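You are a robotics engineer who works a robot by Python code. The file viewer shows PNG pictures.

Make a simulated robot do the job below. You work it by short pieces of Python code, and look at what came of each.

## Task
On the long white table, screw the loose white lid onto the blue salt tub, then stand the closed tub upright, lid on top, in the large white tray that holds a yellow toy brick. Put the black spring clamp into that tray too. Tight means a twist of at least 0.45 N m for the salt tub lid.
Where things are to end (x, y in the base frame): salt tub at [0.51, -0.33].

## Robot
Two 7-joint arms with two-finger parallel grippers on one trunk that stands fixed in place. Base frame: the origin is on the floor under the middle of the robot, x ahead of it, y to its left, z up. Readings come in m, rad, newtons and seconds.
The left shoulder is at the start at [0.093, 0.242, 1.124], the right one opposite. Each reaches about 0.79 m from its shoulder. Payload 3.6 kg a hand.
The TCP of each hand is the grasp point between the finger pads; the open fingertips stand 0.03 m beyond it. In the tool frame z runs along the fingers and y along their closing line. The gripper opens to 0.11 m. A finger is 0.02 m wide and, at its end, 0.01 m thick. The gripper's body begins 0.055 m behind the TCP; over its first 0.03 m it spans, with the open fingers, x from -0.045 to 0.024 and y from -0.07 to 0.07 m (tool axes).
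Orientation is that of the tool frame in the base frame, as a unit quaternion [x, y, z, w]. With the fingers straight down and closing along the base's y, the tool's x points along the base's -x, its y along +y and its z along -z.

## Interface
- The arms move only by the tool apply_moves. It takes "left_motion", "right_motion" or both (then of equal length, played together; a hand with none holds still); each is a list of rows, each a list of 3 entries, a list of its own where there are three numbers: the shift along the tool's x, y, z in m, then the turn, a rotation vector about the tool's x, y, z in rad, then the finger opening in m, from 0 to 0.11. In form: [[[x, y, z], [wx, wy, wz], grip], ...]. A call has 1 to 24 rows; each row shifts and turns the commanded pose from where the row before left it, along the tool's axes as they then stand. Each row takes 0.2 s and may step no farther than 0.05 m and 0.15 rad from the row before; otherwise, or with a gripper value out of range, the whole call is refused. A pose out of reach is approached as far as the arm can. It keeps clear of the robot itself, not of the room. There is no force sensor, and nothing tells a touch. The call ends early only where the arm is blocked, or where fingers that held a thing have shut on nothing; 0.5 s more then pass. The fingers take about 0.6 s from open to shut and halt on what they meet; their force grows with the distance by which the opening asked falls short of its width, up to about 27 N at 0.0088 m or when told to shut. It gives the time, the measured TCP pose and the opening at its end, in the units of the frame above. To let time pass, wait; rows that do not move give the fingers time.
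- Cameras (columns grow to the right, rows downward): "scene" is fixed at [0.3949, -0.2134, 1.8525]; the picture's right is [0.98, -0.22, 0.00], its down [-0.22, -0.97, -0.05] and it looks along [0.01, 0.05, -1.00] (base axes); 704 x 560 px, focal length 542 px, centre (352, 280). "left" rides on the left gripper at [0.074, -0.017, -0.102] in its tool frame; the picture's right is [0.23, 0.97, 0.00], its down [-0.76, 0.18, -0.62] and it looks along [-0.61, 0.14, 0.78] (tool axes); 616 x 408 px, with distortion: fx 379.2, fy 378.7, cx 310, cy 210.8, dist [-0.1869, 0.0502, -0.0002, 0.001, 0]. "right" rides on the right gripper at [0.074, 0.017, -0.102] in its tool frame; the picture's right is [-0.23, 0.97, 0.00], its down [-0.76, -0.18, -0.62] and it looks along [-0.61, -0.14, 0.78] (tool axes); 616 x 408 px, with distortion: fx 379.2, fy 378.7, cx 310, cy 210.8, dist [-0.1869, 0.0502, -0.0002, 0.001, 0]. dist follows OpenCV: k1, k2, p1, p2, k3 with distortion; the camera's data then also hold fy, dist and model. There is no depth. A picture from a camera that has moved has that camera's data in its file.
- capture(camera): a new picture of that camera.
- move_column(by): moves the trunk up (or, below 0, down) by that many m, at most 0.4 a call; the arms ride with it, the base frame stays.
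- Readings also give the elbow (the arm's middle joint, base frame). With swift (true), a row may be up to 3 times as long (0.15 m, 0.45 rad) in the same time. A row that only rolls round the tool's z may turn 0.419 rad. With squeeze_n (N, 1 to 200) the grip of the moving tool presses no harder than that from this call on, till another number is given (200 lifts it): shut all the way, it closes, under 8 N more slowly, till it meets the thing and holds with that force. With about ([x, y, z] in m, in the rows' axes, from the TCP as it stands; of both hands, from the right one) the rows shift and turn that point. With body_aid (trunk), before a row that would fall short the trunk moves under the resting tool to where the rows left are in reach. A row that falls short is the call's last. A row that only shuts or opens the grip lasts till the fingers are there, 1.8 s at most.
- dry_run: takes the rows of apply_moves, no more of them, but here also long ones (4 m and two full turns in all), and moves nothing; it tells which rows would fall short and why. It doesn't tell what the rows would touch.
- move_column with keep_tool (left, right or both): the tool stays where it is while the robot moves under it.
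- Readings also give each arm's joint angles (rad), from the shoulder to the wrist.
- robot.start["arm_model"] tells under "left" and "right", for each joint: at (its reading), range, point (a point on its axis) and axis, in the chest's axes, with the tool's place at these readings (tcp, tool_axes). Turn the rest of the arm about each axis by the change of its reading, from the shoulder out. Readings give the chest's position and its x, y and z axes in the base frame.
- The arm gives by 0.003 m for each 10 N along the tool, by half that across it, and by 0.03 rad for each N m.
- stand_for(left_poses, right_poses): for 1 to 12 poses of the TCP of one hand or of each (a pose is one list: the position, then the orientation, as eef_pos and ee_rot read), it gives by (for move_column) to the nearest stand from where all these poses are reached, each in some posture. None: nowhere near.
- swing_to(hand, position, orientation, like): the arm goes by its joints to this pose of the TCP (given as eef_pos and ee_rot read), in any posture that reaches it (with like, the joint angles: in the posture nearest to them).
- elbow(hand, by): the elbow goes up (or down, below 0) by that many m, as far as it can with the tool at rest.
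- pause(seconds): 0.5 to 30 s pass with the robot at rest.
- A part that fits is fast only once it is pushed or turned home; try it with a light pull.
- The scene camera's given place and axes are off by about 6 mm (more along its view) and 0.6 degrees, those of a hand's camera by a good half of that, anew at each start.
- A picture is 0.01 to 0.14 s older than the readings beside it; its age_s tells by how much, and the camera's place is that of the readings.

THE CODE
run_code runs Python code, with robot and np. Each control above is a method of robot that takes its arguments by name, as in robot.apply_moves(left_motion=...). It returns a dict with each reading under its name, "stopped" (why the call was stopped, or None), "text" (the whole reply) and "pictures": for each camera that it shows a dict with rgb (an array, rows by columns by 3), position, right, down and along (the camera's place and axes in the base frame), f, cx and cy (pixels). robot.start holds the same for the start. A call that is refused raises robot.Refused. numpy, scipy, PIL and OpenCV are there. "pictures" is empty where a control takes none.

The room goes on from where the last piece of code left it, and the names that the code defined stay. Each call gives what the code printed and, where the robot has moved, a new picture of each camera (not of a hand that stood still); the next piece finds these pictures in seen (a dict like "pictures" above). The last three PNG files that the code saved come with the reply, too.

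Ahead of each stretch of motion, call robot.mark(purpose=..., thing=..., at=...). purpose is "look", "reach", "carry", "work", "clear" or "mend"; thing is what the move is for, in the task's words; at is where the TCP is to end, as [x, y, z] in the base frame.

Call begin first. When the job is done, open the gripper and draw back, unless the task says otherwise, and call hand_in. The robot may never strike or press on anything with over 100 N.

Request:
begin()

```text
The code runs in /workdir/runs/start0.
time_s: 0.0
left_eef_pos: [0.5335, 0.1023, 1.0644]
left_ee_rot: [0.0, 1.0, 0.0, 0.0]
left_finger_gap: 0.1101
left_joint angles: [2.103, 0.421, -1.627, 1.499, 2.553, -2.054, 1.775]
left_elbow: [0.3767, 0.3436, 1.2166]
right_eef_pos: [0.4457, -0.222, 1.1055]
right_ee_rot: [0.0, 1.0, 0.0, -0.001]
right_finger_gap: 0.1101
right_joint angles: [2.272, 0.862, -1.621, 1.923, -1.927, 2.197, -2.822]
right_elbow: [0.2944, -0.4603, 1.2293]
trunk travel left (down, up): [-0.241, 0.522]
chest position: [0.0749, 0.0006, 1.1272]
chest axes: [[0.9786, -0.0004, -0.2059], [0.0004, 1.0, 0.0001], [0.2059, -0.0002, 0.9786]]
at 0 s; pictures: scene, right, left
```

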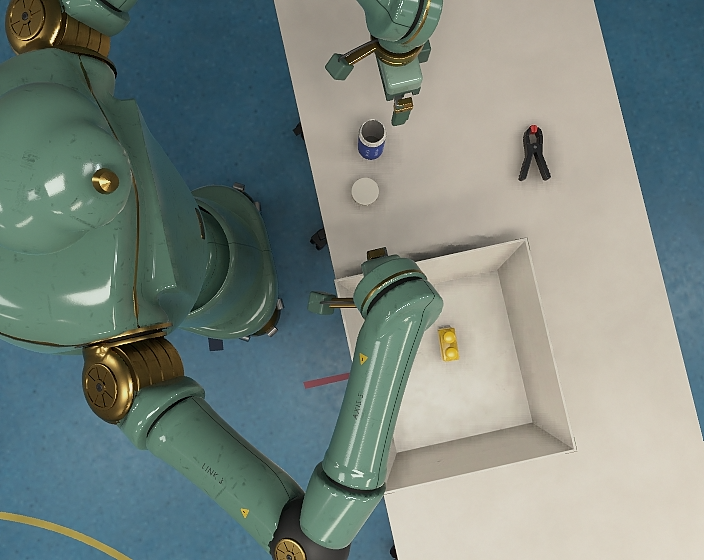

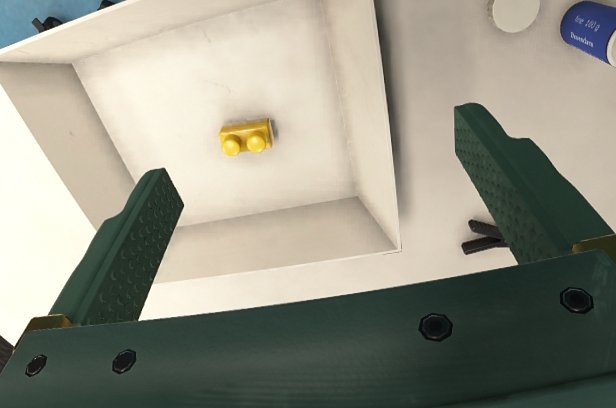

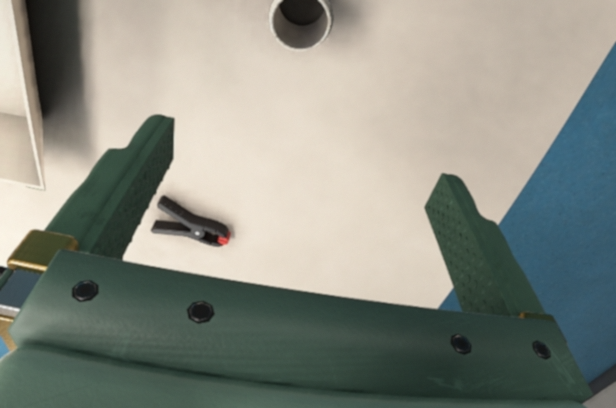

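```python
import numpy as np, cv2
from PIL import Image
S=robot.start
print({k:(v if k not in('pictures',) else None) for k,v in S.items()})
for c,p in S['pictures'].items():
    print(c,{k:v for k,v in p.items() if k!='rgb'})
def crop(p,box,s,name):
    im=Image.fromarray(np.asarray(p['rgb']).astype(np.uint8)).crop(box)
    im=im.resize((im.width*s,im.height*s),Image.BICUBIC); im.save(name)
P=S['pictures']
crop(P['scene'],(330,100,420,220),8,'a.png')
crop(P['scene'],(490,110,580,200),10,'b.png')
crop(P['right'],(466,0,616,90),7,'c.png')
```

```text
{'stopped': None, 'text': 'time_s: 0.0\nleft_eef_pos: [0.5335, 0.1023, 1.0644]\nleft_ee_rot: [0.0, 1.0, 0.0, 0.0]\nleft_finger_gap: 0.1101\nleft_joint angles: [2.103, 0.421, -1.627, 1.499, 2.553, -2.054, 1.775]\nleft_elbow: [0.3767, 0.3436, 1.2166]\nright_eef_pos: [0.4457, -0.222, 1.1055]\nright_ee_rot: [0.0, 1.0, 0.0, -0.001]\nright_finger_gap: 0.1101\nright_joint angles: [2.272, 0.862, -1.621, 1.923, -1.927, 2.197, -2.822]\nright_elbow: [0.2944, -0.4603, 1.2293]\ntrunk travel left (down, up): [-0.241, 0.522]\nchest position: [0.0749, 0.0006, 1.1272]\nchest axes: [[0.9786, -0.0004, -0.2059], [0.0004, 1.0, 0.0001], [0.2059, -0.0002, 0.9786]]', 'time_s': 0.0, 'left_eef_pos': [0.5335, 0.1023, 1.0644], 'left_ee_rot': [0.0, 1.0, 0.0, 0.0], 'left_finger_gap': 0.1101, 'left_joint angles': [2.103, 0.421, -1.627, 1.499, 2.553, -2.054, 1.775], 'left_elbow': [0.3767, 0.3436, 1.2166], 'right_eef_pos': [0.4457, -0.222, 1.1055], 'right_ee_rot': [0.0, 1.0, 0.0, -0.001], 'right_finger_gap': 0.1101, 'right_joint angles': [2.272, 0.862, -1.621, 1.923, -1.927, 2.197, -2.822], 'right_elbow': [0.2944, -0.4603, 1.2293], 'trunk travel left (down, up)': [-0.241, 0.522], 'chest position': [0.0749, 0.0006, 1.1272], 'chest axes': [[0.9786, -0.0004, -0.2059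], [0.0004, 1.0, 0.0001], [0.2059, -0.0002, 0.9786]], 'pictures': None, 'arm_model': {'left': {'at': [2.10382, 0.42062, -1.627, 1.49976, 2.55359, -2.05373, 1.77587], 'range': [[-1.15192, 2.96706], [-0.40143, 2.56563], [-2.56563, 2.56563], [0.03491, 2.51327], [-2.86234, 2.86234], [-2.86234, 2.86234], [-3.00197, 3.00197]], 'point': [[0.0192, 0.1738, 0.0001], [0.0192, 0.2418, 0.0001], [0.0928, 0.28, 0.0436], [0.2755, 0.3426, 0.1497], [0.3376, 0.2753, 0.1805], [0.4227, 0.1029, 0.2181], [0.434, 0.1029, 0.1642]], 'axis': [[0.0, -1.0, 0.0001], [-0.5087, 0.0001, 0.8609], [-0.7859, -0.4083, -0.4644], [0.4882, 0.0512, -0.8712], [-0.4343, 0.8801, -0.1917], [-0.9326, 0.1767, 0.3148], [-0.206, 0.0001, 0.9786]], 'slides': [False, False, False, False, False, False, False], 'tcp': [0.4618, 0.1029, 0.0321], 'tool_axes': [[-0.9786, 0.0004, -0.206], [0.0004, 1.0, 0.0], [0.206, -0.0001, -0.9786]]}, 'right': {'at': [2.27207, 0.86167, -1.62141, 1.9237, -1.92702, 2.19702, -2.82202], 'range': [[-1.15192, 2.96706], [-0.40143, 2.56563], [-2.56563, 2.56563], [0.03491, 2.51327], [-2.86234, 2.86234], [-2.86234, 2.86234], [-3.00197, 3.00197]], 'point': [[0.0192, -0.1736, 0.0002], [0.0192, -0.2416, 0.0002], [0.0658, -0.3127, 0.0395], [0.1922, -0.4595, 0.1445], [0.249, -0.3933, 0.1861], [0.3277, -0.2224, 0.2405], [0.339, -0.2224, 0.1867]], 'axis': [[0.0, -1.0, 0.0001], [0.6457, -0.0001, -0.7636], [0.4972, -0.7589, 0.4205], [-0.6155, 0.033, 0.7874], [0.402, 0.8725, 0.2776], [-0.1632, 0.822, -0.5456], [0.2055, -0.0003, -0.9787]], 'slides': [False, False, False, False, False, False, False], 'tcp': [0.3668, -0.2224, 0.0546], 'tool_axes': [[-0.9787, 0.0001, -0.2055], [0.0002, 1.0, -0.0002], [0.2055, -0.0003, -0.9787]]}}}
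scene {'position': array([ 0.3949, -0.2134,  1.8525]), 'right': array([ 0.976 , -0.2177,  0.    ]), 'down': array([-0.2174, -0.9746, -0.0547]), 'along': array([ 0.0119,  0.0534, -0.9985]), 'f': 542.3, 'cx': 352.0, 'cy': 280.0, 'age_s': 0.071}
right {'position': array([ 0.3727, -0.2043,  1.2071]), 'right': array([ 0.228 ,  0.9736, -0.    ]), 'down': array([ 0.7619, -0.1784,  0.6227]), 'along': array([ 0.6063, -0.1419, -0.7825]), 'f': 379.2, 'cx': 310.0, 'cy': 210.8, 'fy': 378.7, 'dist': array([-0.1869,  0.0502, -0.0002,  0.001 ,  0.    ]), 'model': 'radial', 'age_s': 0.024}
left {'position': array([0.4596, 0.0851, 1.1665]), 'right': array([-2.250e-01,  9.743e-01,  8.000e-04]), 'down': array([0.7625, 0.1756, 0.6228]), 'along': array([ 0.6067,  0.1407, -0.7824]), 'f': 379.2, 'cx': 310.0, 'cy': 210.8, 'fy': 378.7, 'dist': array([-0.1869,  0.0502, -0.0002,  0.001 ,  0.    ]), 'model': 'radial', 'age_s': 0.028}
at 0 s; pictures: a.png, b.png, c.png
```

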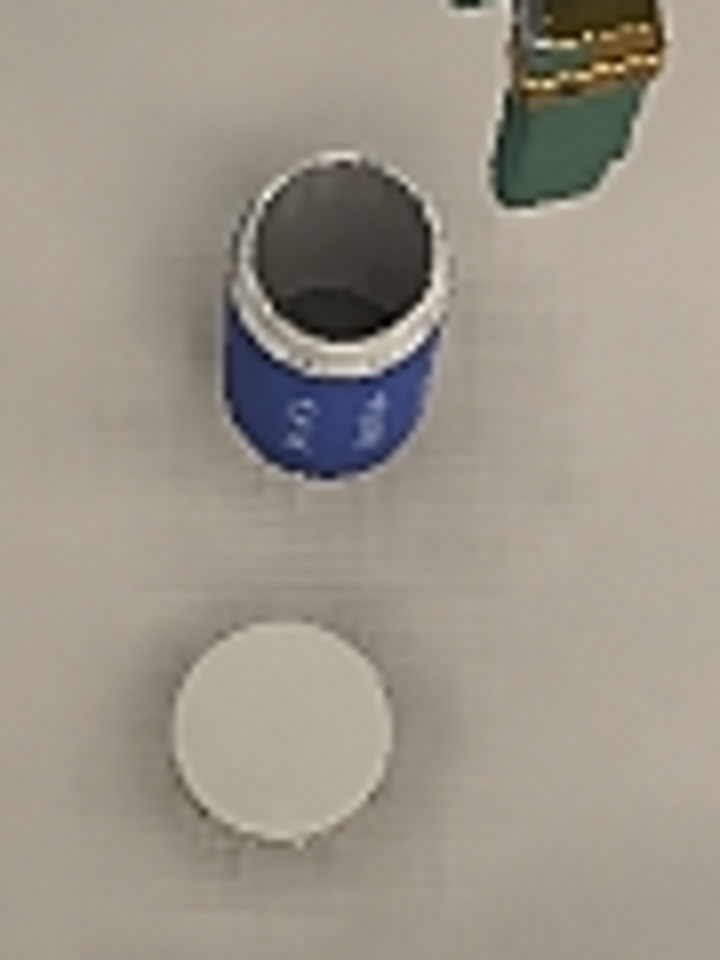

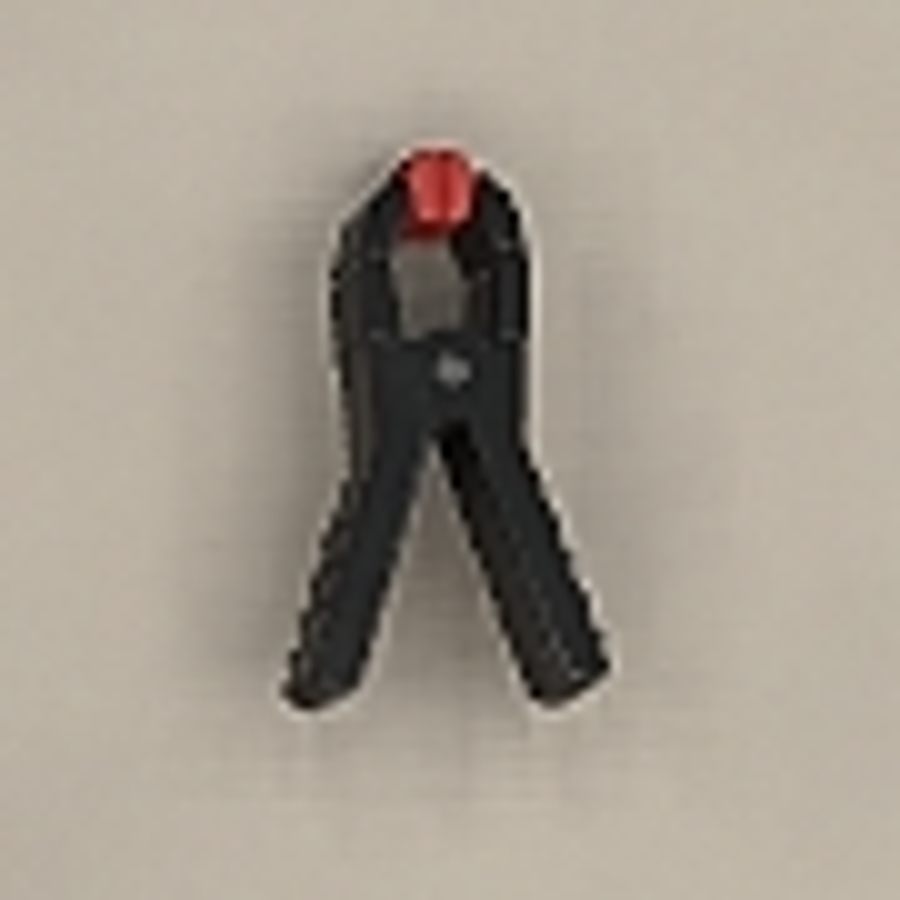

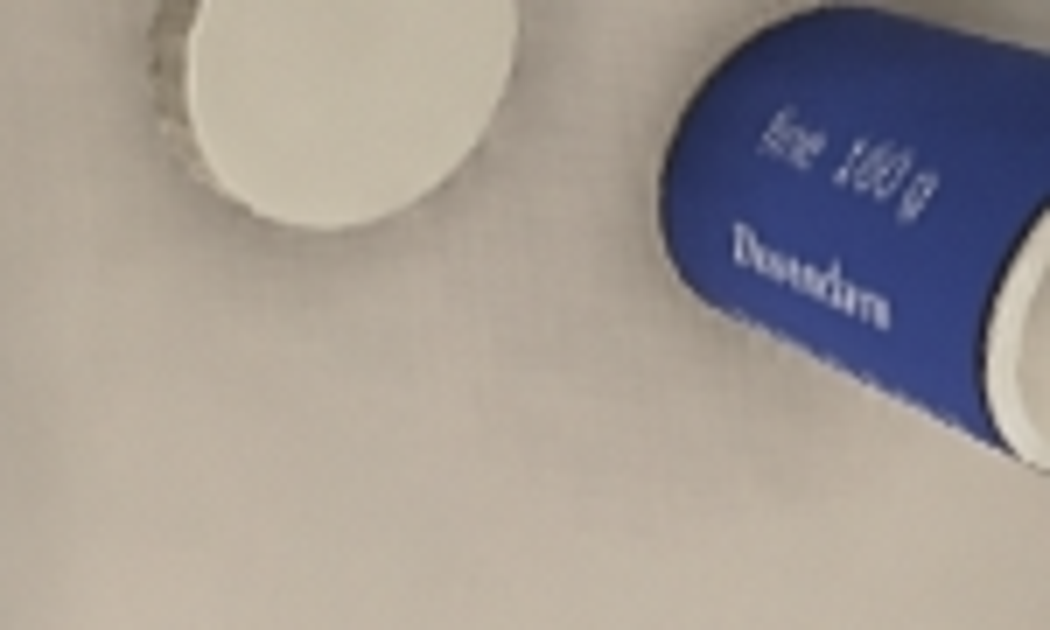

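```python
from scipy.spatial.transform import Rotation as Rot
from scipy.optimize import least_squares
def ray(p,u,v):
    if 'dist' in p:
        K=np.array([[p['f'],0,p['cx']],[0,p['fy'],p['cy']],[0,0,1.]])
        xy=cv2.undistortPointsIter(np.array([[[u,v]]],float),K,np.array(p['dist'],float),None,None,(3,100,1e-10))[0,0]
    else: xy=np.array([(u-p['cx'])/p['f'],(v-p['cy'])/p['f']])
    d=xy[0]*p['right']+xy[1]*p['down']+p['along']
    return np.array(p['position']),d/np.linalg.norm(d)
def proj(p,X):
    X=np.atleast_2d(X)-p['position']
    x=X@p['right']/(X@p['along']); y=X@p['down']/(X@p['along'])
    if 'dist' in p:
        k1,k2,p1,p2,k3=p['dist']; r2=x*x+y*y; g=1+k1*r2+k2*r2*r2
        x,y=x*g+2*p1*x*y+p2*(r2+2*x*x), y*g+p1*(r2+2*y*y)+2*p2*x*y
        return np.c_[p['f']*x+p['cx'],p['fy']*y+p['cy']]
    return np.c_[p['f']*x+p['cx'],p['f']*y+p['cy']]
def onz(p,u,v,z):
    o,d=ray(p,u,v); return o+d*(z-o[2])/d[2]
def tri(*obs):
    A=np.zeros((3,3));b=np.zeros(3);L=[]
    for p,u,v in obs:
        o,d=ray(p,u,v);M=np.eye(3)-np.outer(d,d);A+=M;b+=M@o;L.append((M,o))
    X=np.linalg.solve(A,b); return X.round(4),[round(float(np.linalg.norm(M@(X-o))),4) for M,o in L]
crop(P['left'],(140,180,250,260),9,'a.png')
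crop(P['left'],(250,0,350,70),9,'b.png')
crop(P['scene'],(320,220,600,510),4,'c.png')
print('red',tri((P['scene'],533.4,128.5),(P['left'],223.5,240)))
print('pin',tri((P['scene'],534.8,146.5),(P['left'],199,233)))
print('corner',tri((P['scene'],526,238.5),(P['left'],44,189),(P['right'],401,251)))
print('stud',tri((P['scene'],449.5,338),(P['right'],256,143)))
print('stud',tri((P['scene'],452,353),(P['right'],231.5,146)))
print('lid',tri((P['scene'],365,191),(P['right'],516,6)))
print('tub',tri((P['scene'],372.5,131),(P['left'],301,20)))
```

```text
red (array([0.8184, 0.0531, 0.8032]), [0.0038, 0.0038])
pin (array([0.8136, 0.0189, 0.8021]), [0.0027, 0.0027])
corner (array([ 0.7428, -0.1598,  0.8482]), [0.0058, 0.0019, 0.0071])
stud (array([ 0.5614, -0.3086,  0.8229]), [0.0034, 0.0034])
stud (array([ 0.559 , -0.3373,  0.8227]), [0.0039, 0.0039])
lid (array([0.4773, 0.0135, 0.7609]), [0.0049, 0.0049])
tub (array([0.504 , 0.0894, 0.9056]), [0.0047, 0.0047])
at 0 s; pictures: a.png, b.png, c.png
```

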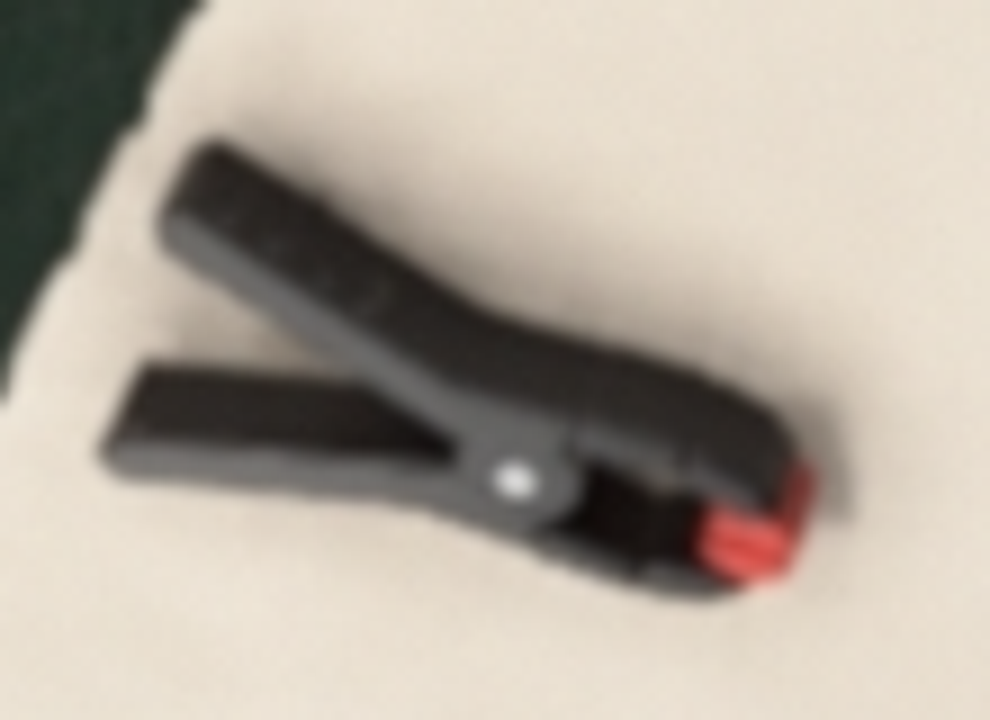

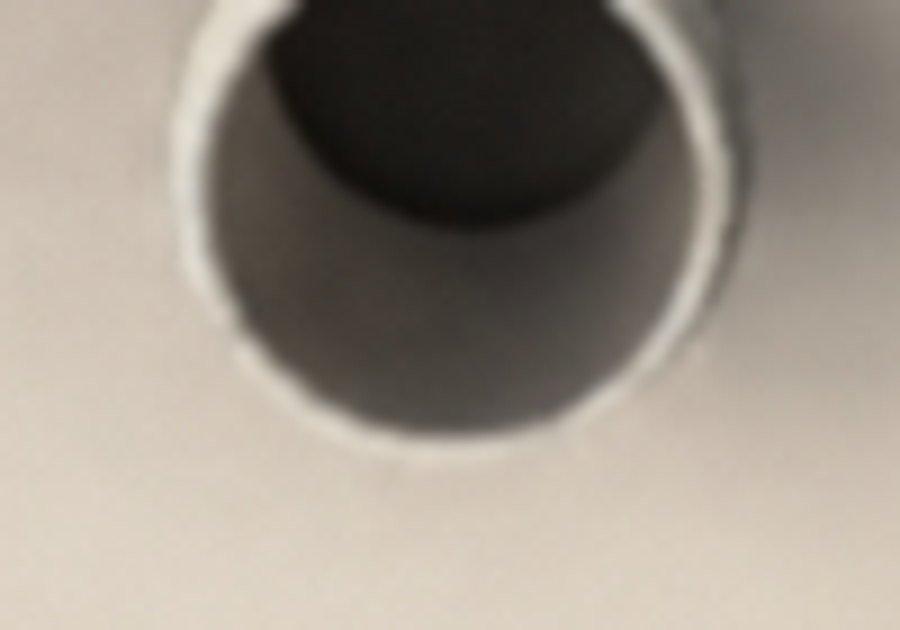

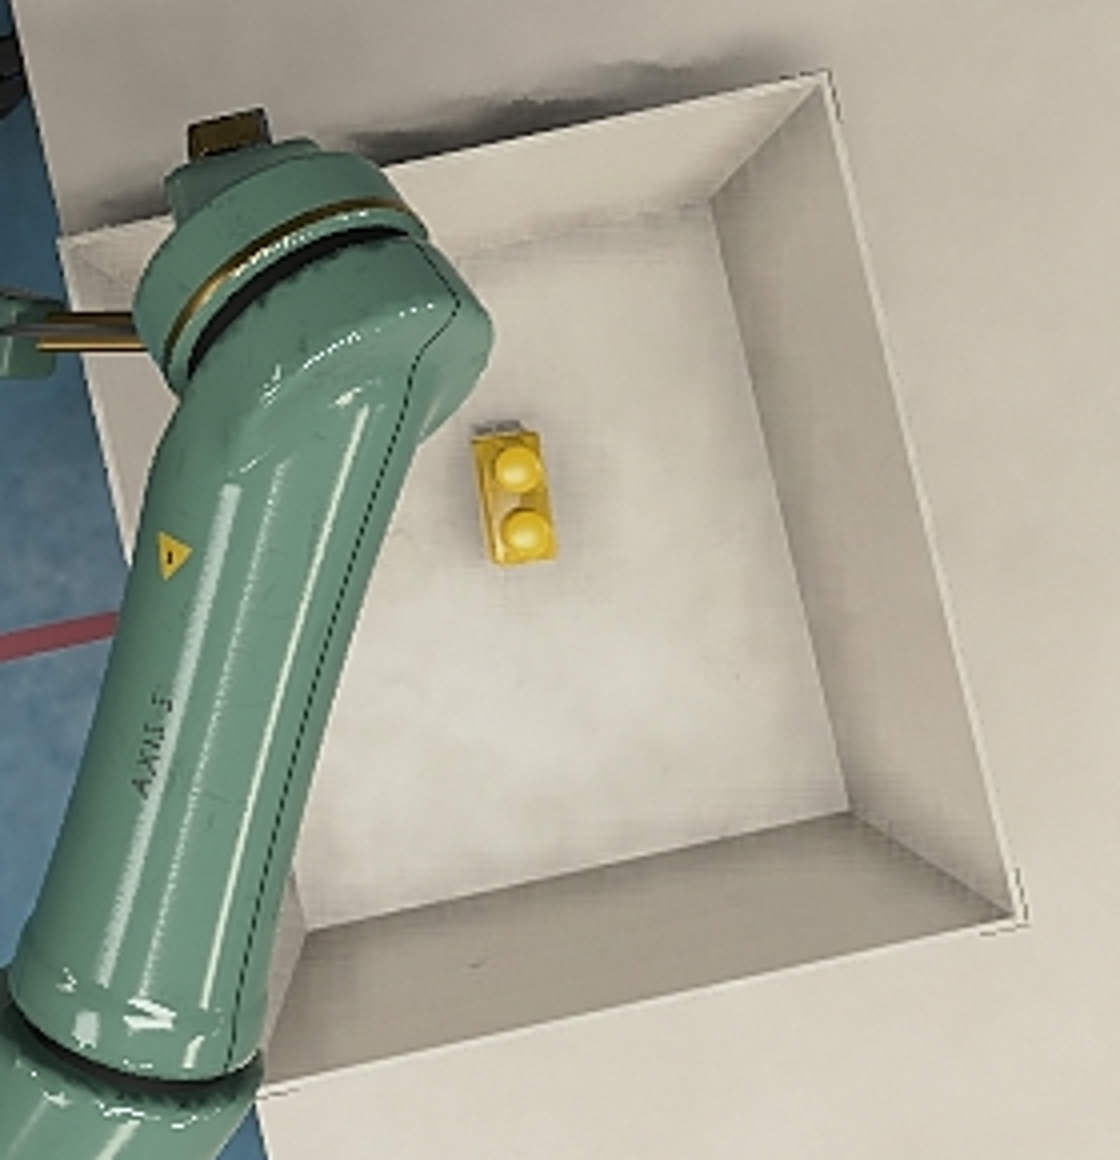

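```python
crop(P['right'],(0,0,616,330),2,'a.png')
crop(P['right'],(330,80,560,290),5,'b.png')
crop(P['left'],(0,80,240,280),5,'c.png')
```

```text
at 0 s; pictures: a.png, b.png, c.png
```

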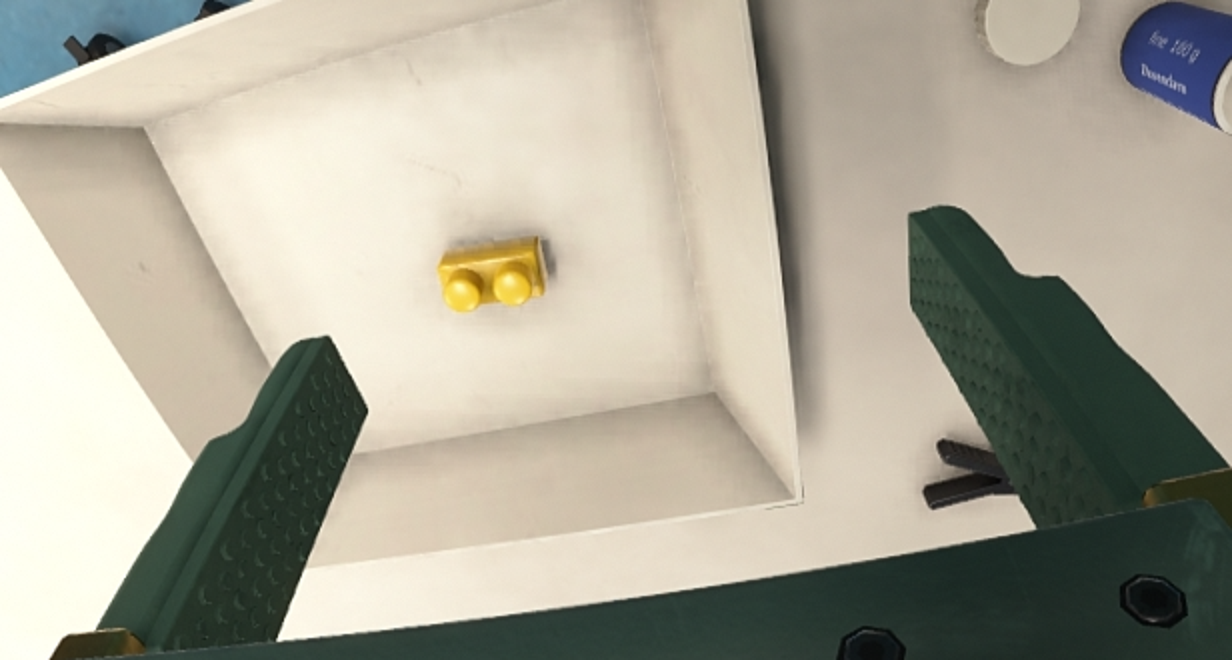

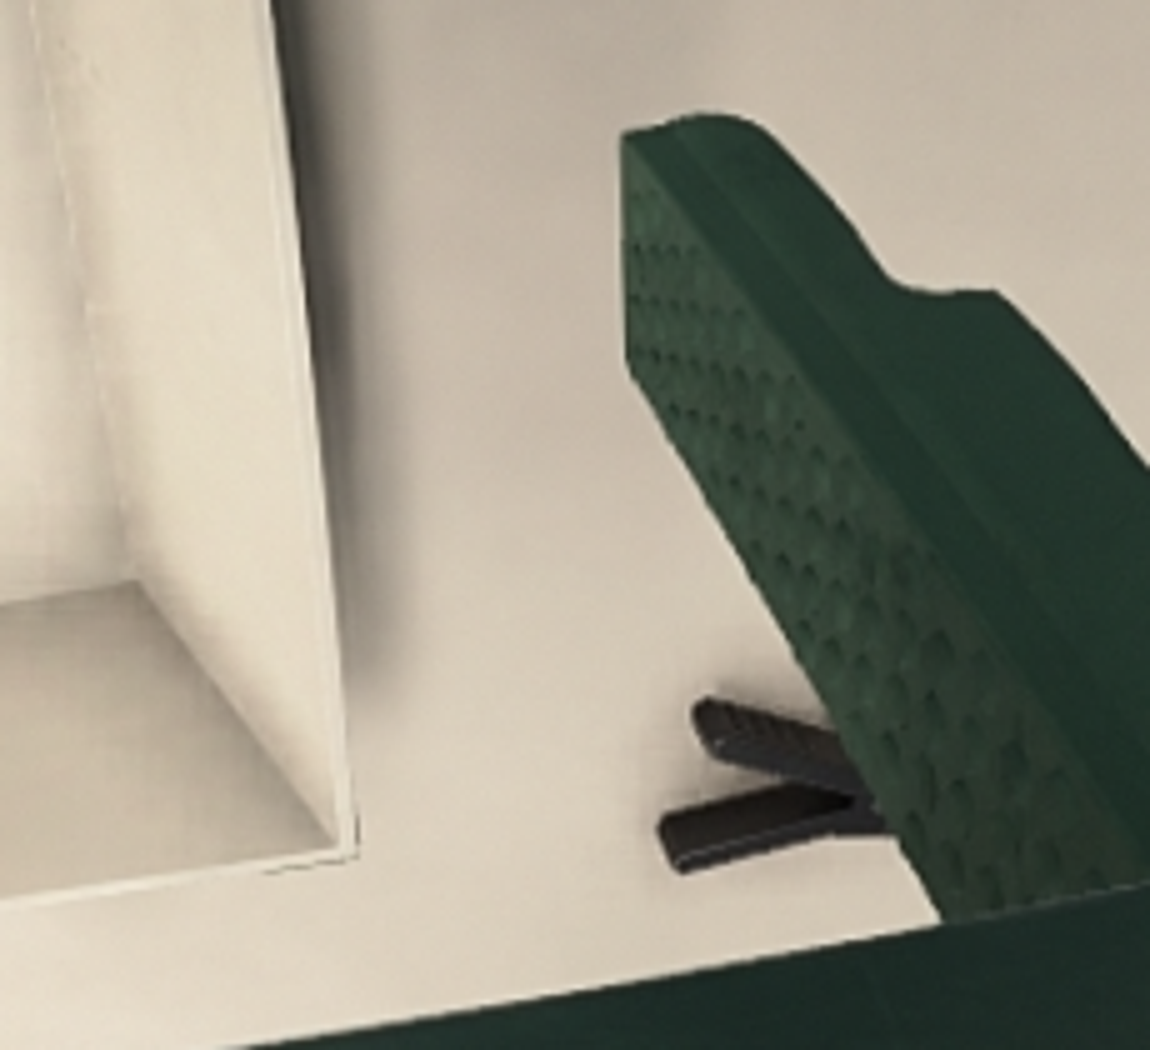

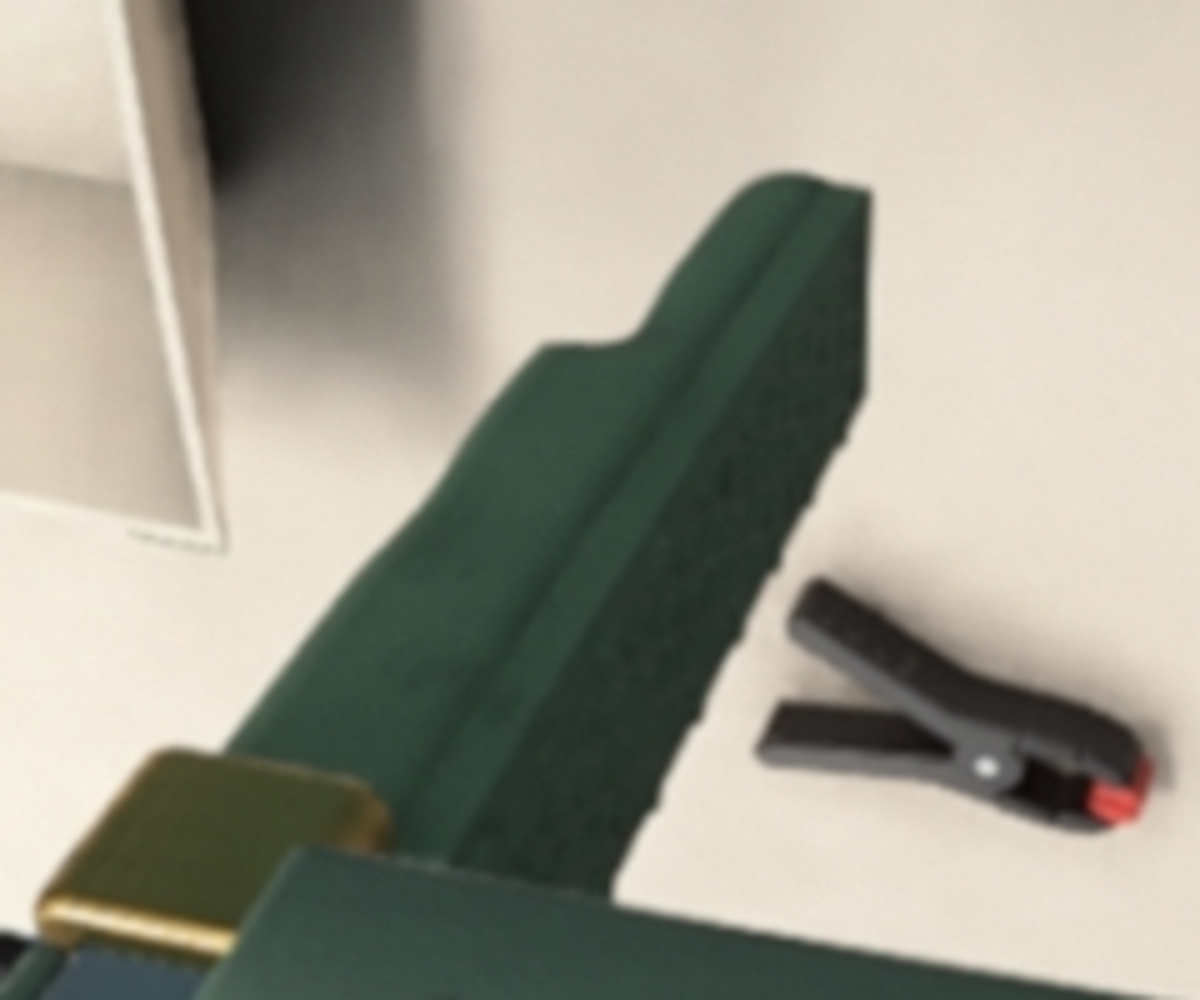

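```python
def pose(r,h): return np.array(r[h+'_eef_pos']),Rot.from_quat(r[h+'_ee_rot']).as_matrix()
def tiles(items,name,w=20,s=12,cols=4):
    ims=[]
    for p,u,v in items:
        u=int(round(u));v=int(round(v))
        im=Image.fromarray(np.asarray(p['rgb']).astype(np.uint8)).crop((u-w//2,v-w//2,u+w//2+1,v+w//2+1))
        a=np.array(im.resize((im.width*s,im.height*s),Image.BICUBIC))
        c=a.shape[0]//2
        for k in range(-w//2,w//2+1):
            if k%5==0:
                for j in range(-w//2,w//2+1):
                    if j%5==0: cv2.circle(a,(c+k*s,c+j*s),2 if (k or j) else 3,(255,0,0),-1)
        cv2.putText(a,f'{u},{v}',(3,16),0,0.55,(255,0,255),2); a[-1]=0;a[:,-1]=0; ims.append(a)
    while len(ims)%cols: ims.append(np.zeros_like(ims[0]))
    Image.fromarray(np.vstack([np.hstack(ims[i:i+cols]) for i in range(0,len(ims),cols)])).save(name)
tips=np.array([[.01,-.055,.03],[-.01,-.055,.03],[.01,.055,.03],[-.01,.055,.03]])
for h in('left','right'):
    p,R=pose(S,h); print(h,proj(P[h],p+tips@R.T).round(1))
tiles([(P['left'],174,118),(P['left'],173,158),(P['left'],443,174),(P['left'],424,207),(P['right'],164,168),(P['right'],184,205),(P['right'],454,106),(P['right'],455,153)],'a.png')
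tiles([(P['scene'],527,238),(P['scene'],497,271),(P['scene'],532,422),(P['scene'],396,453),(P['scene'],577,451),(P['scene'],335,279),(P['scene'],449,337),(P['scene'],451,353),(P['right'],401,251),(P['right'],357,196),(P['right'],72,63),(P['left'],45,189),(P['right'],256,142),(P['right'],231,146),(P['right'],500,240),(P['left'],190,230)],'b.png')
```

```text
left [[173.6 104. ]
 [172.3 149.3]
 [445.4 160.3]
 [426.4 198.1]]
right [[172.9 159.8]
 [192.1 197.6]
 [446.  101.9]
 [447.4 147.6]]
at 0 s; pictures: a.png, b.png
```

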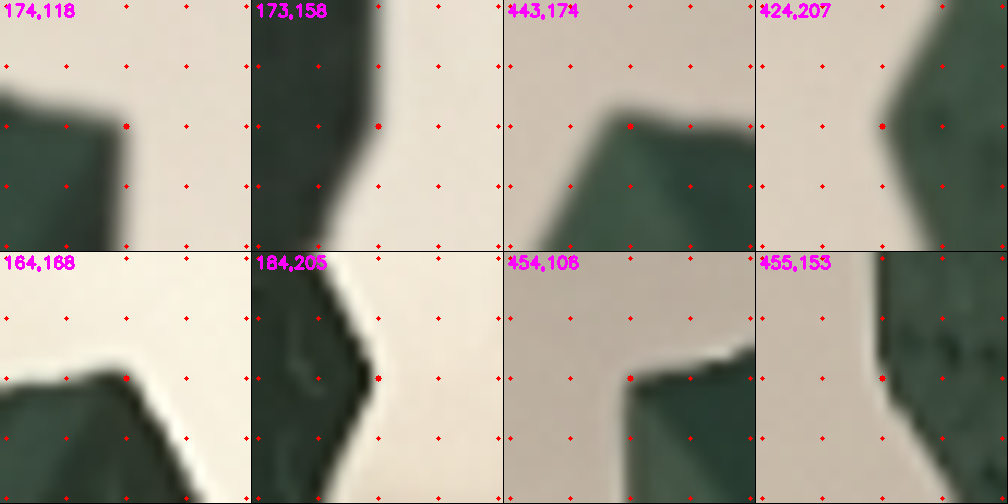

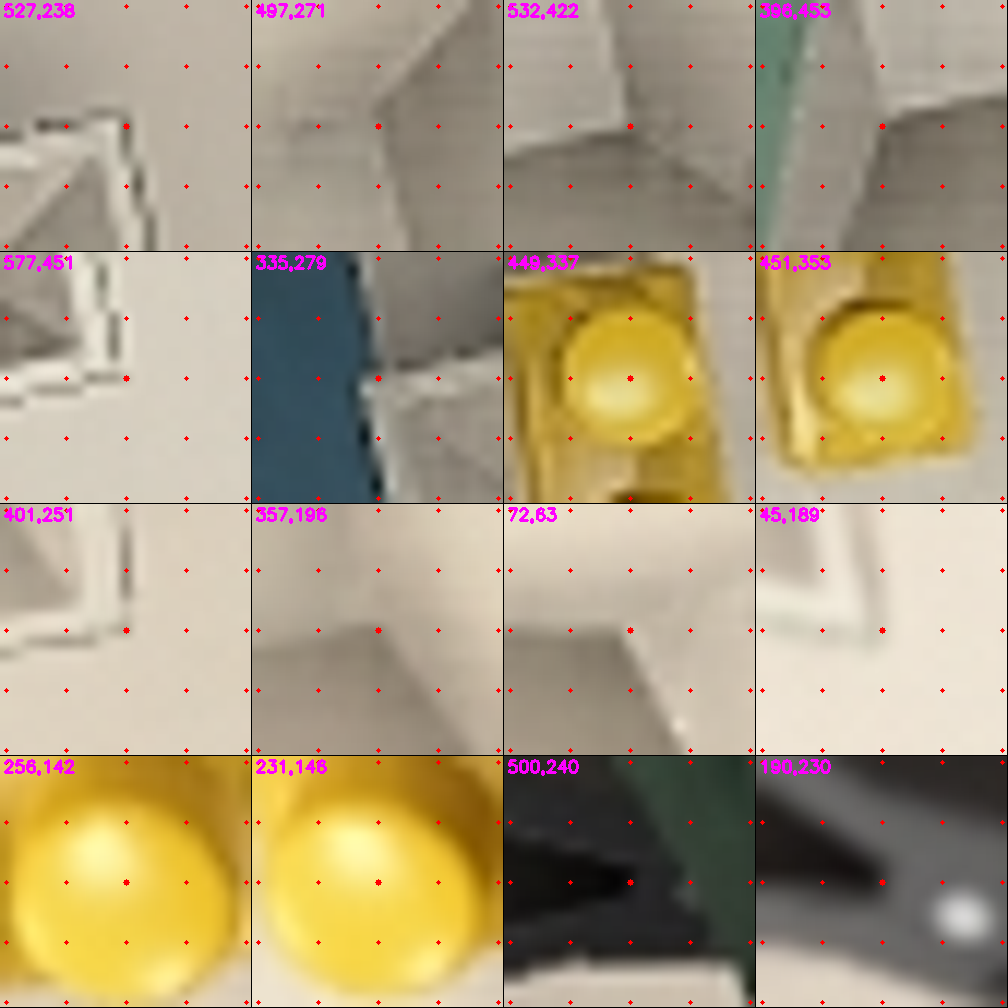

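```python
from scipy.ndimage import map_coordinates
def corr(p,c):
    A=np.c_[p['right'],p['down'],p['along']]
    q=dict(p); q['position']=p['position']+A@c[:3]
    B=A@Rot.from_rotvec(c[3:6]).as_matrix()
    q['right'],q['down'],q['along']=B.T; return q
def norm_xy(p,uv):
    uv=np.asarray(uv,float).reshape(-1,2)
    if 'dist' in p:
        K=np.array([[p['f'],0,p['cx']],[0,p['fy'],p['cy']],[0,0,1.]])
        return cv2.undistortPointsIter(uv[:,None],K,np.array(p['dist'],float),None,None,(3,100,1e-10))[:,0]
    return (uv-[p['cx'],p['cy']])/p['f']
V={'s0':('scene',P['scene']),'l0':('left',P['left']),'r0':('right',P['right'])}
OBS={'rimc':[('s0',526.3,237.6),('r0',400.6,251),('l0',44.3,189.8)],
'botc':[('s0',496.8,270),('r0',356.8,195.5)],
'botn':[('s0',396,452.8),('r0',71.2,63)],
'st1':[('s0',449,336.8),('r0',255.6,143.8)],
'st2':[('s0',451.2,353.2),('r0',230.4,147.2)],
'pin':[('s0',534.8,146.5),('l0',196.7,232.9)],
'red':[('s0',533.6,128.2),('l0',222.4,240.5)],
'crotch':[('s0',534.5,151.5),('l0',190.8,230),('r0',500.5,240)],
}
TIP={'left':[(174,117),(172.7,158.5),(441.5,172.3),(424,206.5)],'right':[(164,167.2),(183.8,205),(453.7,106),(454.8,152.8)]}
CIRC={}  # name: (init, [(view, uv pts)])
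EXTRA=[]
def BA(verbose=True):
    global CAM,PT,CI
    names=list(OBS); cn=list(CIRC)
    x0=np.r_[np.zeros(22),np.concatenate([tri(*[(V[v][1],a,b) for v,a,b in OBS[n]])[0] for n in names]),np.concatenate([CIRC[n][0] for n in cn]) if cn else []]
    ci={'scene':0,'left':1,'right':2}
    NX={(n,i):norm_xy(V[v][1],uv) for n in cn for i,(v,uv) in enumerate(CIRC[n][1])}
    def f(x,lab=None):
        C=x[:18].reshape(3,6); g=x[18:22]; X=x[22:22+3*len(names)].reshape(-1,3); Q=x[22+3*len(names):].reshape(-1,4)
        W={v:corr(p,C[ci[c]]) for v,(c,p) in V.items()}
        r=[C[0]/[.005,.005,.012,.008,.008,.008],C[1]/[.003,.003,.007,.005,.005,.005],C[2]/[.003,.003,.007,.005,.005,.005],g/[.001,.0005,.0005,.001]]
        tp=np.array([[(.01+g[0])*a+g[1],(.055+g[2])*b,.03+g[3]] for b in(-1,1) for a in(1,-1)])
        for h in TIP:
            p,R=pose(S,h); e=(proj(W[h[0]+'0'],p+tp@R.T)-TIP[h]).ravel(); r.append(e/.6)
            if lab: print(h,e.round(1))
        for n,Xn in zip(names,X):
            e=np.concatenate([proj(W[v],Xn)[0]-[a,b] for v,a,b in OBS[n]]); r.append(e/.6)
            if lab: print(n,Xn.round(4),e.round(1))
        for n,q in zip(cn,Q):
            es=[]
            for i,(v,uv) in enumerate(CIRC[n][1]):
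                w=W[v]; xy=NX[n,i]; d=xy[:,:1]*w['right']+xy[:,1:]*w['down']+w['along']
                t=(q[2]-w['position'][2])/d[:,2]; Y=w['position']+d*t[:,None]
                e=(np.linalg.norm(Y[:,:2]-q[:2],axis=1)-q[3])*w['f']/t
                r.append(e/.5*min(1,np.sqrt(6/len(e)))); es.append((v,round(float(np.sqrt(np.mean(e**2))),2)))
            if lab: print(n,q.round(4),es)
        D=dict(zip(names,X)); D.update(zip(cn,Q))
        for ex in EXTRA: r.append(np.atleast_1d(ex(D)))
        return np.concatenate(r)
    s=least_squares(f,x0,x_scale=.005,loss='soft_l1',f_scale=2)
    x=s.x; sd=np.sqrt(np.diag(np.linalg.inv(s.jac.T@s.jac)))
    CAM={c:x[6*i:6*i+6] for c,i in ci.items()}; PT=dict(zip(names,x[22:22+3*len(names)].reshape(-1,3))); CI=dict(zip(cn,x[22+3*len(names):].reshape(-1,4)))
    if verbose:
        f(x,1); print({c:v.round(4) for c,v in CAM.items()},x[18:22].round(4)); print('sd',sd[22:25].round(4),sd[22+3*len(names):].round(4))
EXTRA.append(lambda D:(D['botc'][2]-D['botn'][2])/.001)
def edge_pts(p,c,r0,r1,angs,sign):
    g=np.asarray(p['rgb']).astype(float).mean(2); out=[]
    for a in np.radians(angs):
        rr=np.arange(r0,r1,.1); u=c[0]+rr*np.cos(a); v=c[1]+rr*np.sin(a)
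        if v.min()<0 or u.min()<0 or u.max()>g.shape[1]-1: continue
        pr=map_coordinates(g,[v,u],order=3); d=np.gradient(pr)*sign; k=np.argmax(d); out.append((u[k],v[k]))
    return np.array(out)
CIRC['rim_in']=([.5,.09,.88,.02],[('s0',edge_pts(P['scene'],(372.5,131),8,13,range(0,360,15),1)),('l0',edge_pts(P['left'],(300,20),23,31,range(0,360,10),1))])
CIRC['lid']=([.477,.01,.79,.027],[('s0',edge_pts(P['scene'],(365,191),11,16,range(0,360,15),-1)),('r0',np.array([(195,15),(187,80),(200,150),(250,207),(320,230),(390,215),(460,165),(505,90),(518,20)])/7+[465.5,-.5])])
BA()
sc=corr(P['scene'],CAM['scene'])
zt=PT['botc'][2]; zr=PT['rimc'][2]
print([onz(sc,*uv,zt).round(3) for uv in[(532,422),(335,278),(274,0),(396,558),(594,0)]],[onz(sc,*uv,zr).round(3) for uv in[(576,451),(334,279)]])
```

```text
left [ 0.  -0.1  0.1  0.2  0.1 -0.4 -0.3  0.2]
right [-0.1  0.1  0.1 -0.1  0.1  0.3 -0.1 -0.4]
rimc [ 0.7521 -0.1675  0.8351] [ 0.2  0.   0.1 -0.  -0.1 -0.2]
botc [ 0.7053 -0.2134  0.7559] [ 0.1 -0.2 -0.1 -0.1]
botn [ 0.4219 -0.5211  0.7558] [-0.  -0.1 -0.1  0. ]
st1 [ 0.5726 -0.3188  0.7943] [-0.   0.1  0.1  0. ]
st2 [ 0.5692 -0.3502  0.7949] [-0.  0.  0.  0.]
pin [0.8337 0.0095 0.7752] [-0.1  0.2  0.1  0.1]
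red [0.8412 0.0467 0.7736] [-0.1  0.2  0.1  0.1]
crotch [8.310e-01 7.000e-04 7.743e-01] [-0.2 -0.1  0.   0.1 -0.2  0. ]
rim_in [0.5146 0.0903 0.8553 0.0212] [('s0', 0.17), ('l0', 0.17)]
lid [0.4814 0.002  0.7681 0.0276] [('s0', 0.18), ('r0', 0.13)]
{'scene': array([ 0.0045,  0.0018,  0.0037, -0.0073,  0.005 ,  0.0112]), 'left': array([ 0.0002, -0.0037, -0.0033, -0.0003,  0.0027, -0.0023]), 'right': array([ 0.001 , -0.0032,  0.0082,  0.0008, -0.0031, -0.0006])} [-0.0005 -0.0001  0.0002 -0.0005]
sd [0.0028 0.0014 0.0035] [0.0014 0.0007 0.0044 0.0003 0.0015 0.0018 0.0041 0.0003]
[array([ 0.7  , -0.525,  0.756]), array([ 0.383, -0.155,  0.756]), array([0.391, 0.434, 0.756]), array([ 0.374, -0.72 ,  0.756]), array([1.037, 0.284, 0.756])] [array([ 0.745, -0.572,  0.835]), array([ 0.382, -0.161,  0.835])]
at 0 s; pictures: none, as the robot has not moved
```

```python
def Rdown(yaw):  # yaw deg ccw from the start orientation
    return Rot.from_euler('z',yaw,degrees=True).as_matrix()@np.diag([-1.,1,-1])
def Rside(az,tilt):
    a,t=np.radians([az,tilt]); z=np.array([np.cos(a)*np.cos(t),np.sin(a)*np.cos(t),-np.sin(t)])
    x=np.array([np.cos(a)*np.sin(t),np.sin(a)*np.sin(t),np.cos(t)]); return np.c_[x,np.cross(z,x),z]
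def PQ(p,R): return [float(v) for v in list(p)+list(Rot.from_matrix(R).as_quat())]
AM=S['arm_model']
def fk(h,q,r,pts=False):
    m=AM[h]; R=np.eye(3); t=np.zeros(3); L=[]
    for i in range(7):
        a=np.array(m['axis'][i]); a/=np.linalg.norm(a); c=np.array(m['point'][i]); L.append(R@c+t)
        Ri=Rot.from_rotvec(a*(q[i]-m['at'][i])).as_matrix(); t=t+R@(c-Ri@c); R=R@Ri
    C=np.array(r['chest axes']).T; o=np.array(r['chest position'])
    if pts: return np.array(L)@C.T+o
    return C@(R@np.array(m['tcp'])+t)+o, C@R@np.array(m['tool_axes']).T
def ik(h,p,R,q0,r,w=.02):
    lo,hi=np.array(AM[h]['range']).T; q0=np.clip(q0,lo+1e-3,hi-1e-3)
    def f(q):
        a,B=fk(h,q,r); return np.r_[(a-p)*5,Rot.from_matrix(B.T@R).as_rotvec(),w*(q-q0)]
    s=least_squares(f,q0,bounds=(lo,hi)); return s.x,np.linalg.norm(s.fun[:6])
print(fk('left',S['left_joint angles'],S))
def row(p0,R0,p1,R1,g): return [[float(v) for v in R0.T@(p1-p0)],[float(v) for v in Rot.from_matrix(R0.T@R1).as_rotvec()],float(g)]
tub=np.array([.5146,.0903,.803]); lid=np.array([.4814,.002,.786])
pl,Rl=pose(S,'left'); pr,Rr=pose(S,'right')
for az in(-30,-50,-70,-90,-110):
    R=Rside(az,12)
    print(az,robot.stand_for(left_poses=[PQ(tub,R)])['text'])
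    print('   ',robot.dry_run(left_motion=[row(pl,Rl,tub-.1*R[:,2],R,.11),[[0,0,.1],[0,0,0],.11]])['text'])
for y in(45,-65):
    print(y,robot.dry_run(right_motion=[row(pr,Rr,lid,Rdown(y),.11)])['text'])
print(robot.stand_for(right_poses=[PQ([.83,.005,.787],Rdown(-100))])['text'])
print(robot.stand_for(left_poses=[PQ([.83,.005,.787],Rdown(-100))])['text'])
```

```text
(array([0.53375618, 0.1036353 , 1.06325535]), array([[-1.00007330e+00,  6.54222753e-04, -1.16542152e-04],
       [ 6.95395200e-04,  9.99999927e-01,  1.68525741e-04],
       [ 1.16644962e-04,  1.72681860e-04, -1.00007336e+00]]))
-30 by: 0.0
    every row is in reach
-50 by: 0.0
    every row is in reach
-70 by: 0.0
    every row is in reach
-90 by: -0.1
    every row is in reach
-110 by: -0.1
    every row is in reach
45 every row is in reach
-65 every row is in reach
by: None
by: None
at 0 s; pictures: scene
```

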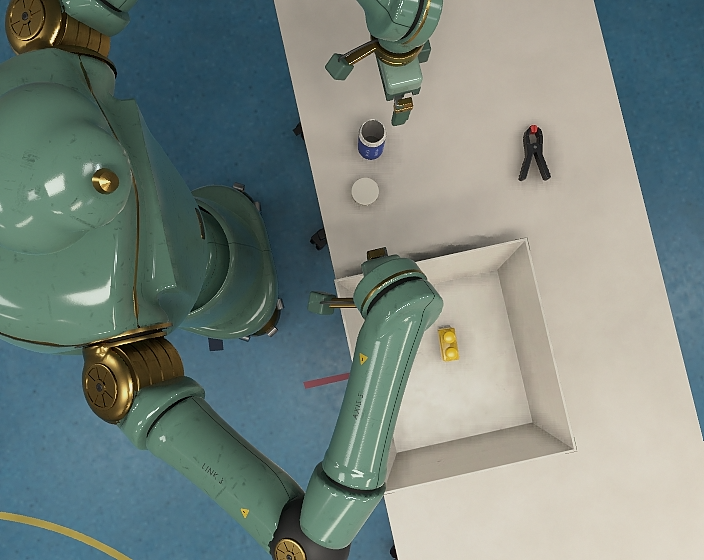

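```python
def tilt(R,az,t): # lean so that the fingers point outward along azimuth az
    a=np.radians(az); return Rot.from_rotvec(np.radians(t)*np.array([np.sin(a),-np.cos(a),0])).as_matrix()@R
cl=np.array([.832,.004,.757])
for h,az,yaw in[('right',78.5,78.5),('right',18,78.5),('right',45,78.5),('left',-11.5,-11.5),('left',-101.5,-101.5),('right',-11.5,-11.5)]:
    out=[]
    for t in(5,10,15,20,30,40,50,60):
        R=tilt(Rdown(yaw),az,t); p=cl-.03*R[:,2]
        out.append((t,robot.stand_for(**{h+'_poses':[PQ(p,R)]})['by']))
    print(h,az,out)
for h in('left','right'):
    L=np.array(AM[h]['point']); print(np.linalg.norm(L[3]-L[1]),np.linalg.norm(L[5]-L[3]),np.linalg.norm(L[5]-AM[h]['tcp']))
for x in(.7,.72,.74,.76,.78,.8,.82): print(x,robot.stand_for(right_poses=[PQ([x,.005,.787],Rdown(78))])['by'])
```

```text
right 78.5 [(5, None), (10, None), (15, None), (20, None), (30, None), (40, None), (50, None), (60, None)]
right 18 [(5, None), (10, None), (15, None), (20, None), (30, None), (40, -0.2), (50, -0.2), (60, -0.2)]
right 45 [(5, None), (10, None), (15, None), (20, None), (30, None), (40, -0.2), (50, -0.2), (60, -0.2)]
left -11.5 [(5, None), (10, None), (15, None), (20, None), (30, None), (40, -0.2), (50, -0.2), (60, -0.2)]
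left -101.5 [(5, None), (10, None), (15, None), (20, None), (30, None), (40, None), (50, None), (60, None)]
right -11.5 [(5, None), (10, None), (15, None), (20, None), (30, None), (40, None), (50, None), (60, None)]
0.31341743729409827 0.2894865972717908 0.19006527825986524
0.3134196866822504 0.2894696184403469 0.18996741825902672
0.7 None
0.72 None
0.74 None
0.76 None
0.78 None
0.8 None
0.82 None
at 0 s; pictures: scene
```

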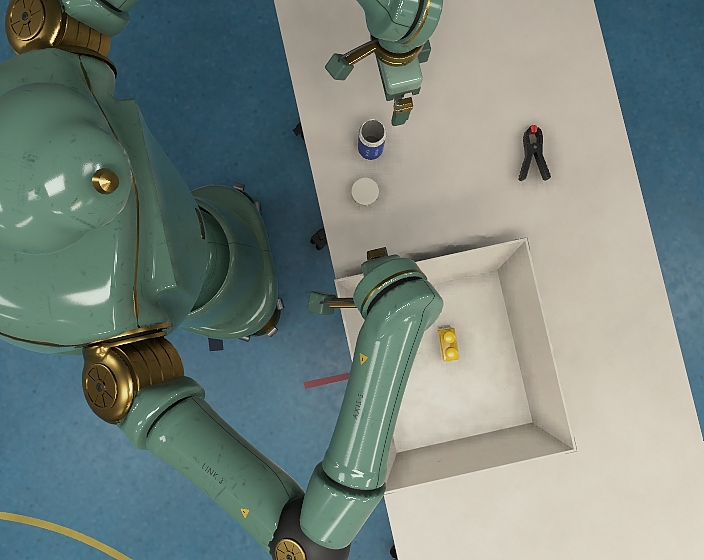

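```python
from math import comb
def bez(pts,s):
    n=len(pts)-1; return sum(comb(n,i)*(1-s)**(n-i)*s**i*np.asarray(p,float) for i,p in enumerate(pts))
def ease(t,a=.25):
    v=1/(1-a)
    return v*t*t/(2*a) if t<a else (1-v*(1-t)**2/(2*a) if t>1-a else v*(t-a/2))
def path(pts,R0,R1,g0,g1,n,rs=(0,1),a=.25):
    w=Rot.from_matrix(R0.T@R1).as_rotvec(); out=[]
    for i in range(1,n+1):
        s=ease(i/n,a); k=np.clip((s-rs[0])/(rs[1]-rs[0]),0,1)
        out.append((bez(pts,s),R0@Rot.from_rotvec(w*k).as_matrix(),g0+(g1-g0)*s))
    return out
def rows(p,R,pa):
    o=[]
    for p1,R1,g in pa: o.append(row(p,R,p1,R1,g)); p,R=p1,R1
    return o
def mx(rw): return round(max(np.linalg.norm(r[0]) for r in rw),3),round(max(np.linalg.norm(r[1]) for r in rw),3)
def handpts(g):
    G=lambda x,y,z:np.array(np.meshgrid(np.linspace(*x,7),np.linspace(*y,9),np.linspace(*z,7))).reshape(3,-1).T
    return np.vstack([G((-.01,.01),(g/2,g/2+.015),(-.055,.03)),G((-.01,.01),(-g/2-.015,-g/2),(-.055,.03)),G((-.045,.024),(-.07,.07),(-.1,-.055)),G((-.05,.05),(-.05,.05),(-.22,-.1)),G((.055,.11),(-.04,.04),(-.135,-.085))])
def clr(pa):
    a=[];b=[]
    for p,R,g in pa:
        X=p+handpts(g)@R.T; dr=np.linalg.norm(X[:,:2]-tub[:2],axis=1)-.028; dz=X[:,2]-.857
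        a.append(np.hypot(np.maximum(dr,0),np.maximum(dz,0)).min()); b.append(X[:,2].min())
    return round(min(a),3),round(min(b),3)
RL=Rside(-55,10); tub[2]=.805
preL=tub-.08*RL[:,2]
paL=path([pl,[.47,.17,1.0],tub-.15*RL[:,2]+[0,0,.01],preL],Rl,RL,.11,.11,17)
RR=Rdown(45); preR=np.array([lid[0]-.003,lid[1]-.005,.85])
paR=path([pr,[.465,-.06,1.04],preR+[0,0,.08],preR],Rr,RR,.11,.08,17)
print(mx(rows(pl,Rl,paL)),mx(rows(pr,Rr,paR)),clr(paL),clr(paR),clr([(lid,RR,.08)]))
for h,pa in(('left',paL+[(tub,RL,0)]),('right',paR+[(lid,RR,0),(tub+[0,0,.075],RR,0)])):
    q=np.array(S[h+'_joint angles'])
    for i,(p,R,g) in enumerate(pa):
        q,e=ik(h,p,R,q,S)
        if i%4==0 or i>15: print(h,i,q.round(2),round(e,4),fk(h,q,S,True)[3].round(3))
print(robot.dry_run(left_motion=rows(pl,Rl,paL+[(tub,RL,.11)]),right_motion=rows(pr,Rr,paR+[(lid,RR,.08)]))['text'])
```

```text
(np.float64(0.028), np.float64(0.19)) (np.float64(0.035), np.float64(0.062)) (np.float64(0.04), np.float64(0.784)) (np.float64(0.051), np.float64(0.82)) (np.float64(0.013), np.float64(0.756))
left 0 [ 2.1   0.43 -1.63  1.51  2.56 -2.04  1.79] 0.0 [0.375 0.346 1.216]
left 4 [ 1.92  0.76 -1.57  1.77  2.48 -1.68  1.91] 0.0002 [0.337 0.437 1.159]
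left 8 [ 1.51  1.14 -1.53  1.97  2.37 -0.99  1.79] 0.0002 [0.245 0.514 1.084]
left 12 [ 0.84  1.17 -1.24  1.96  2.78 -0.38  1.26] 0.0006 [0.189 0.519 1.01 ]
left 16 [ 0.44  0.99 -0.87  1.94  2.86 -0.2   1.15] 0.0 [0.156 0.491 0.943]
left 17 [ 0.68  0.79 -1.09  1.78  2.82 -0.09  1.15] 0.0004 [0.215 0.445 0.918]
right 0 [ 2.26  0.85 -1.62  1.92 -1.92  2.19 -2.82] 0.0 [ 0.296 -0.456  1.229]
right 4 [ 2.11  0.61 -1.58  1.88 -1.94  2.04 -2.71] 0.0 [ 0.352 -0.395  1.211]
right 8 [ 1.93  0.36 -1.63  1.76 -2.02  1.86 -2.76] 0.0 [ 0.393 -0.323  1.169]
right 12 [ 1.79  0.23 -1.73  1.64 -2.09  1.7  -2.92] 0.0 [ 0.404 -0.283  1.121]
right 16 [ 1.73  0.2  -1.78  1.6  -2.11  1.62 -3.  ] 0.0 [ 0.404 -0.276  1.103]
right 17 [ 1.61  0.16 -1.83  1.49 -2.17  1.52 -2.99] 0.0001 [ 0.4   -0.262  1.063]
right 18 [ 1.98 -0.17 -2.06  1.22 -1.59  1.35 -3.  ] 0.0603 [ 0.393 -0.163  1.171]
every row is in reach
at 0 s; pictures: scene
```

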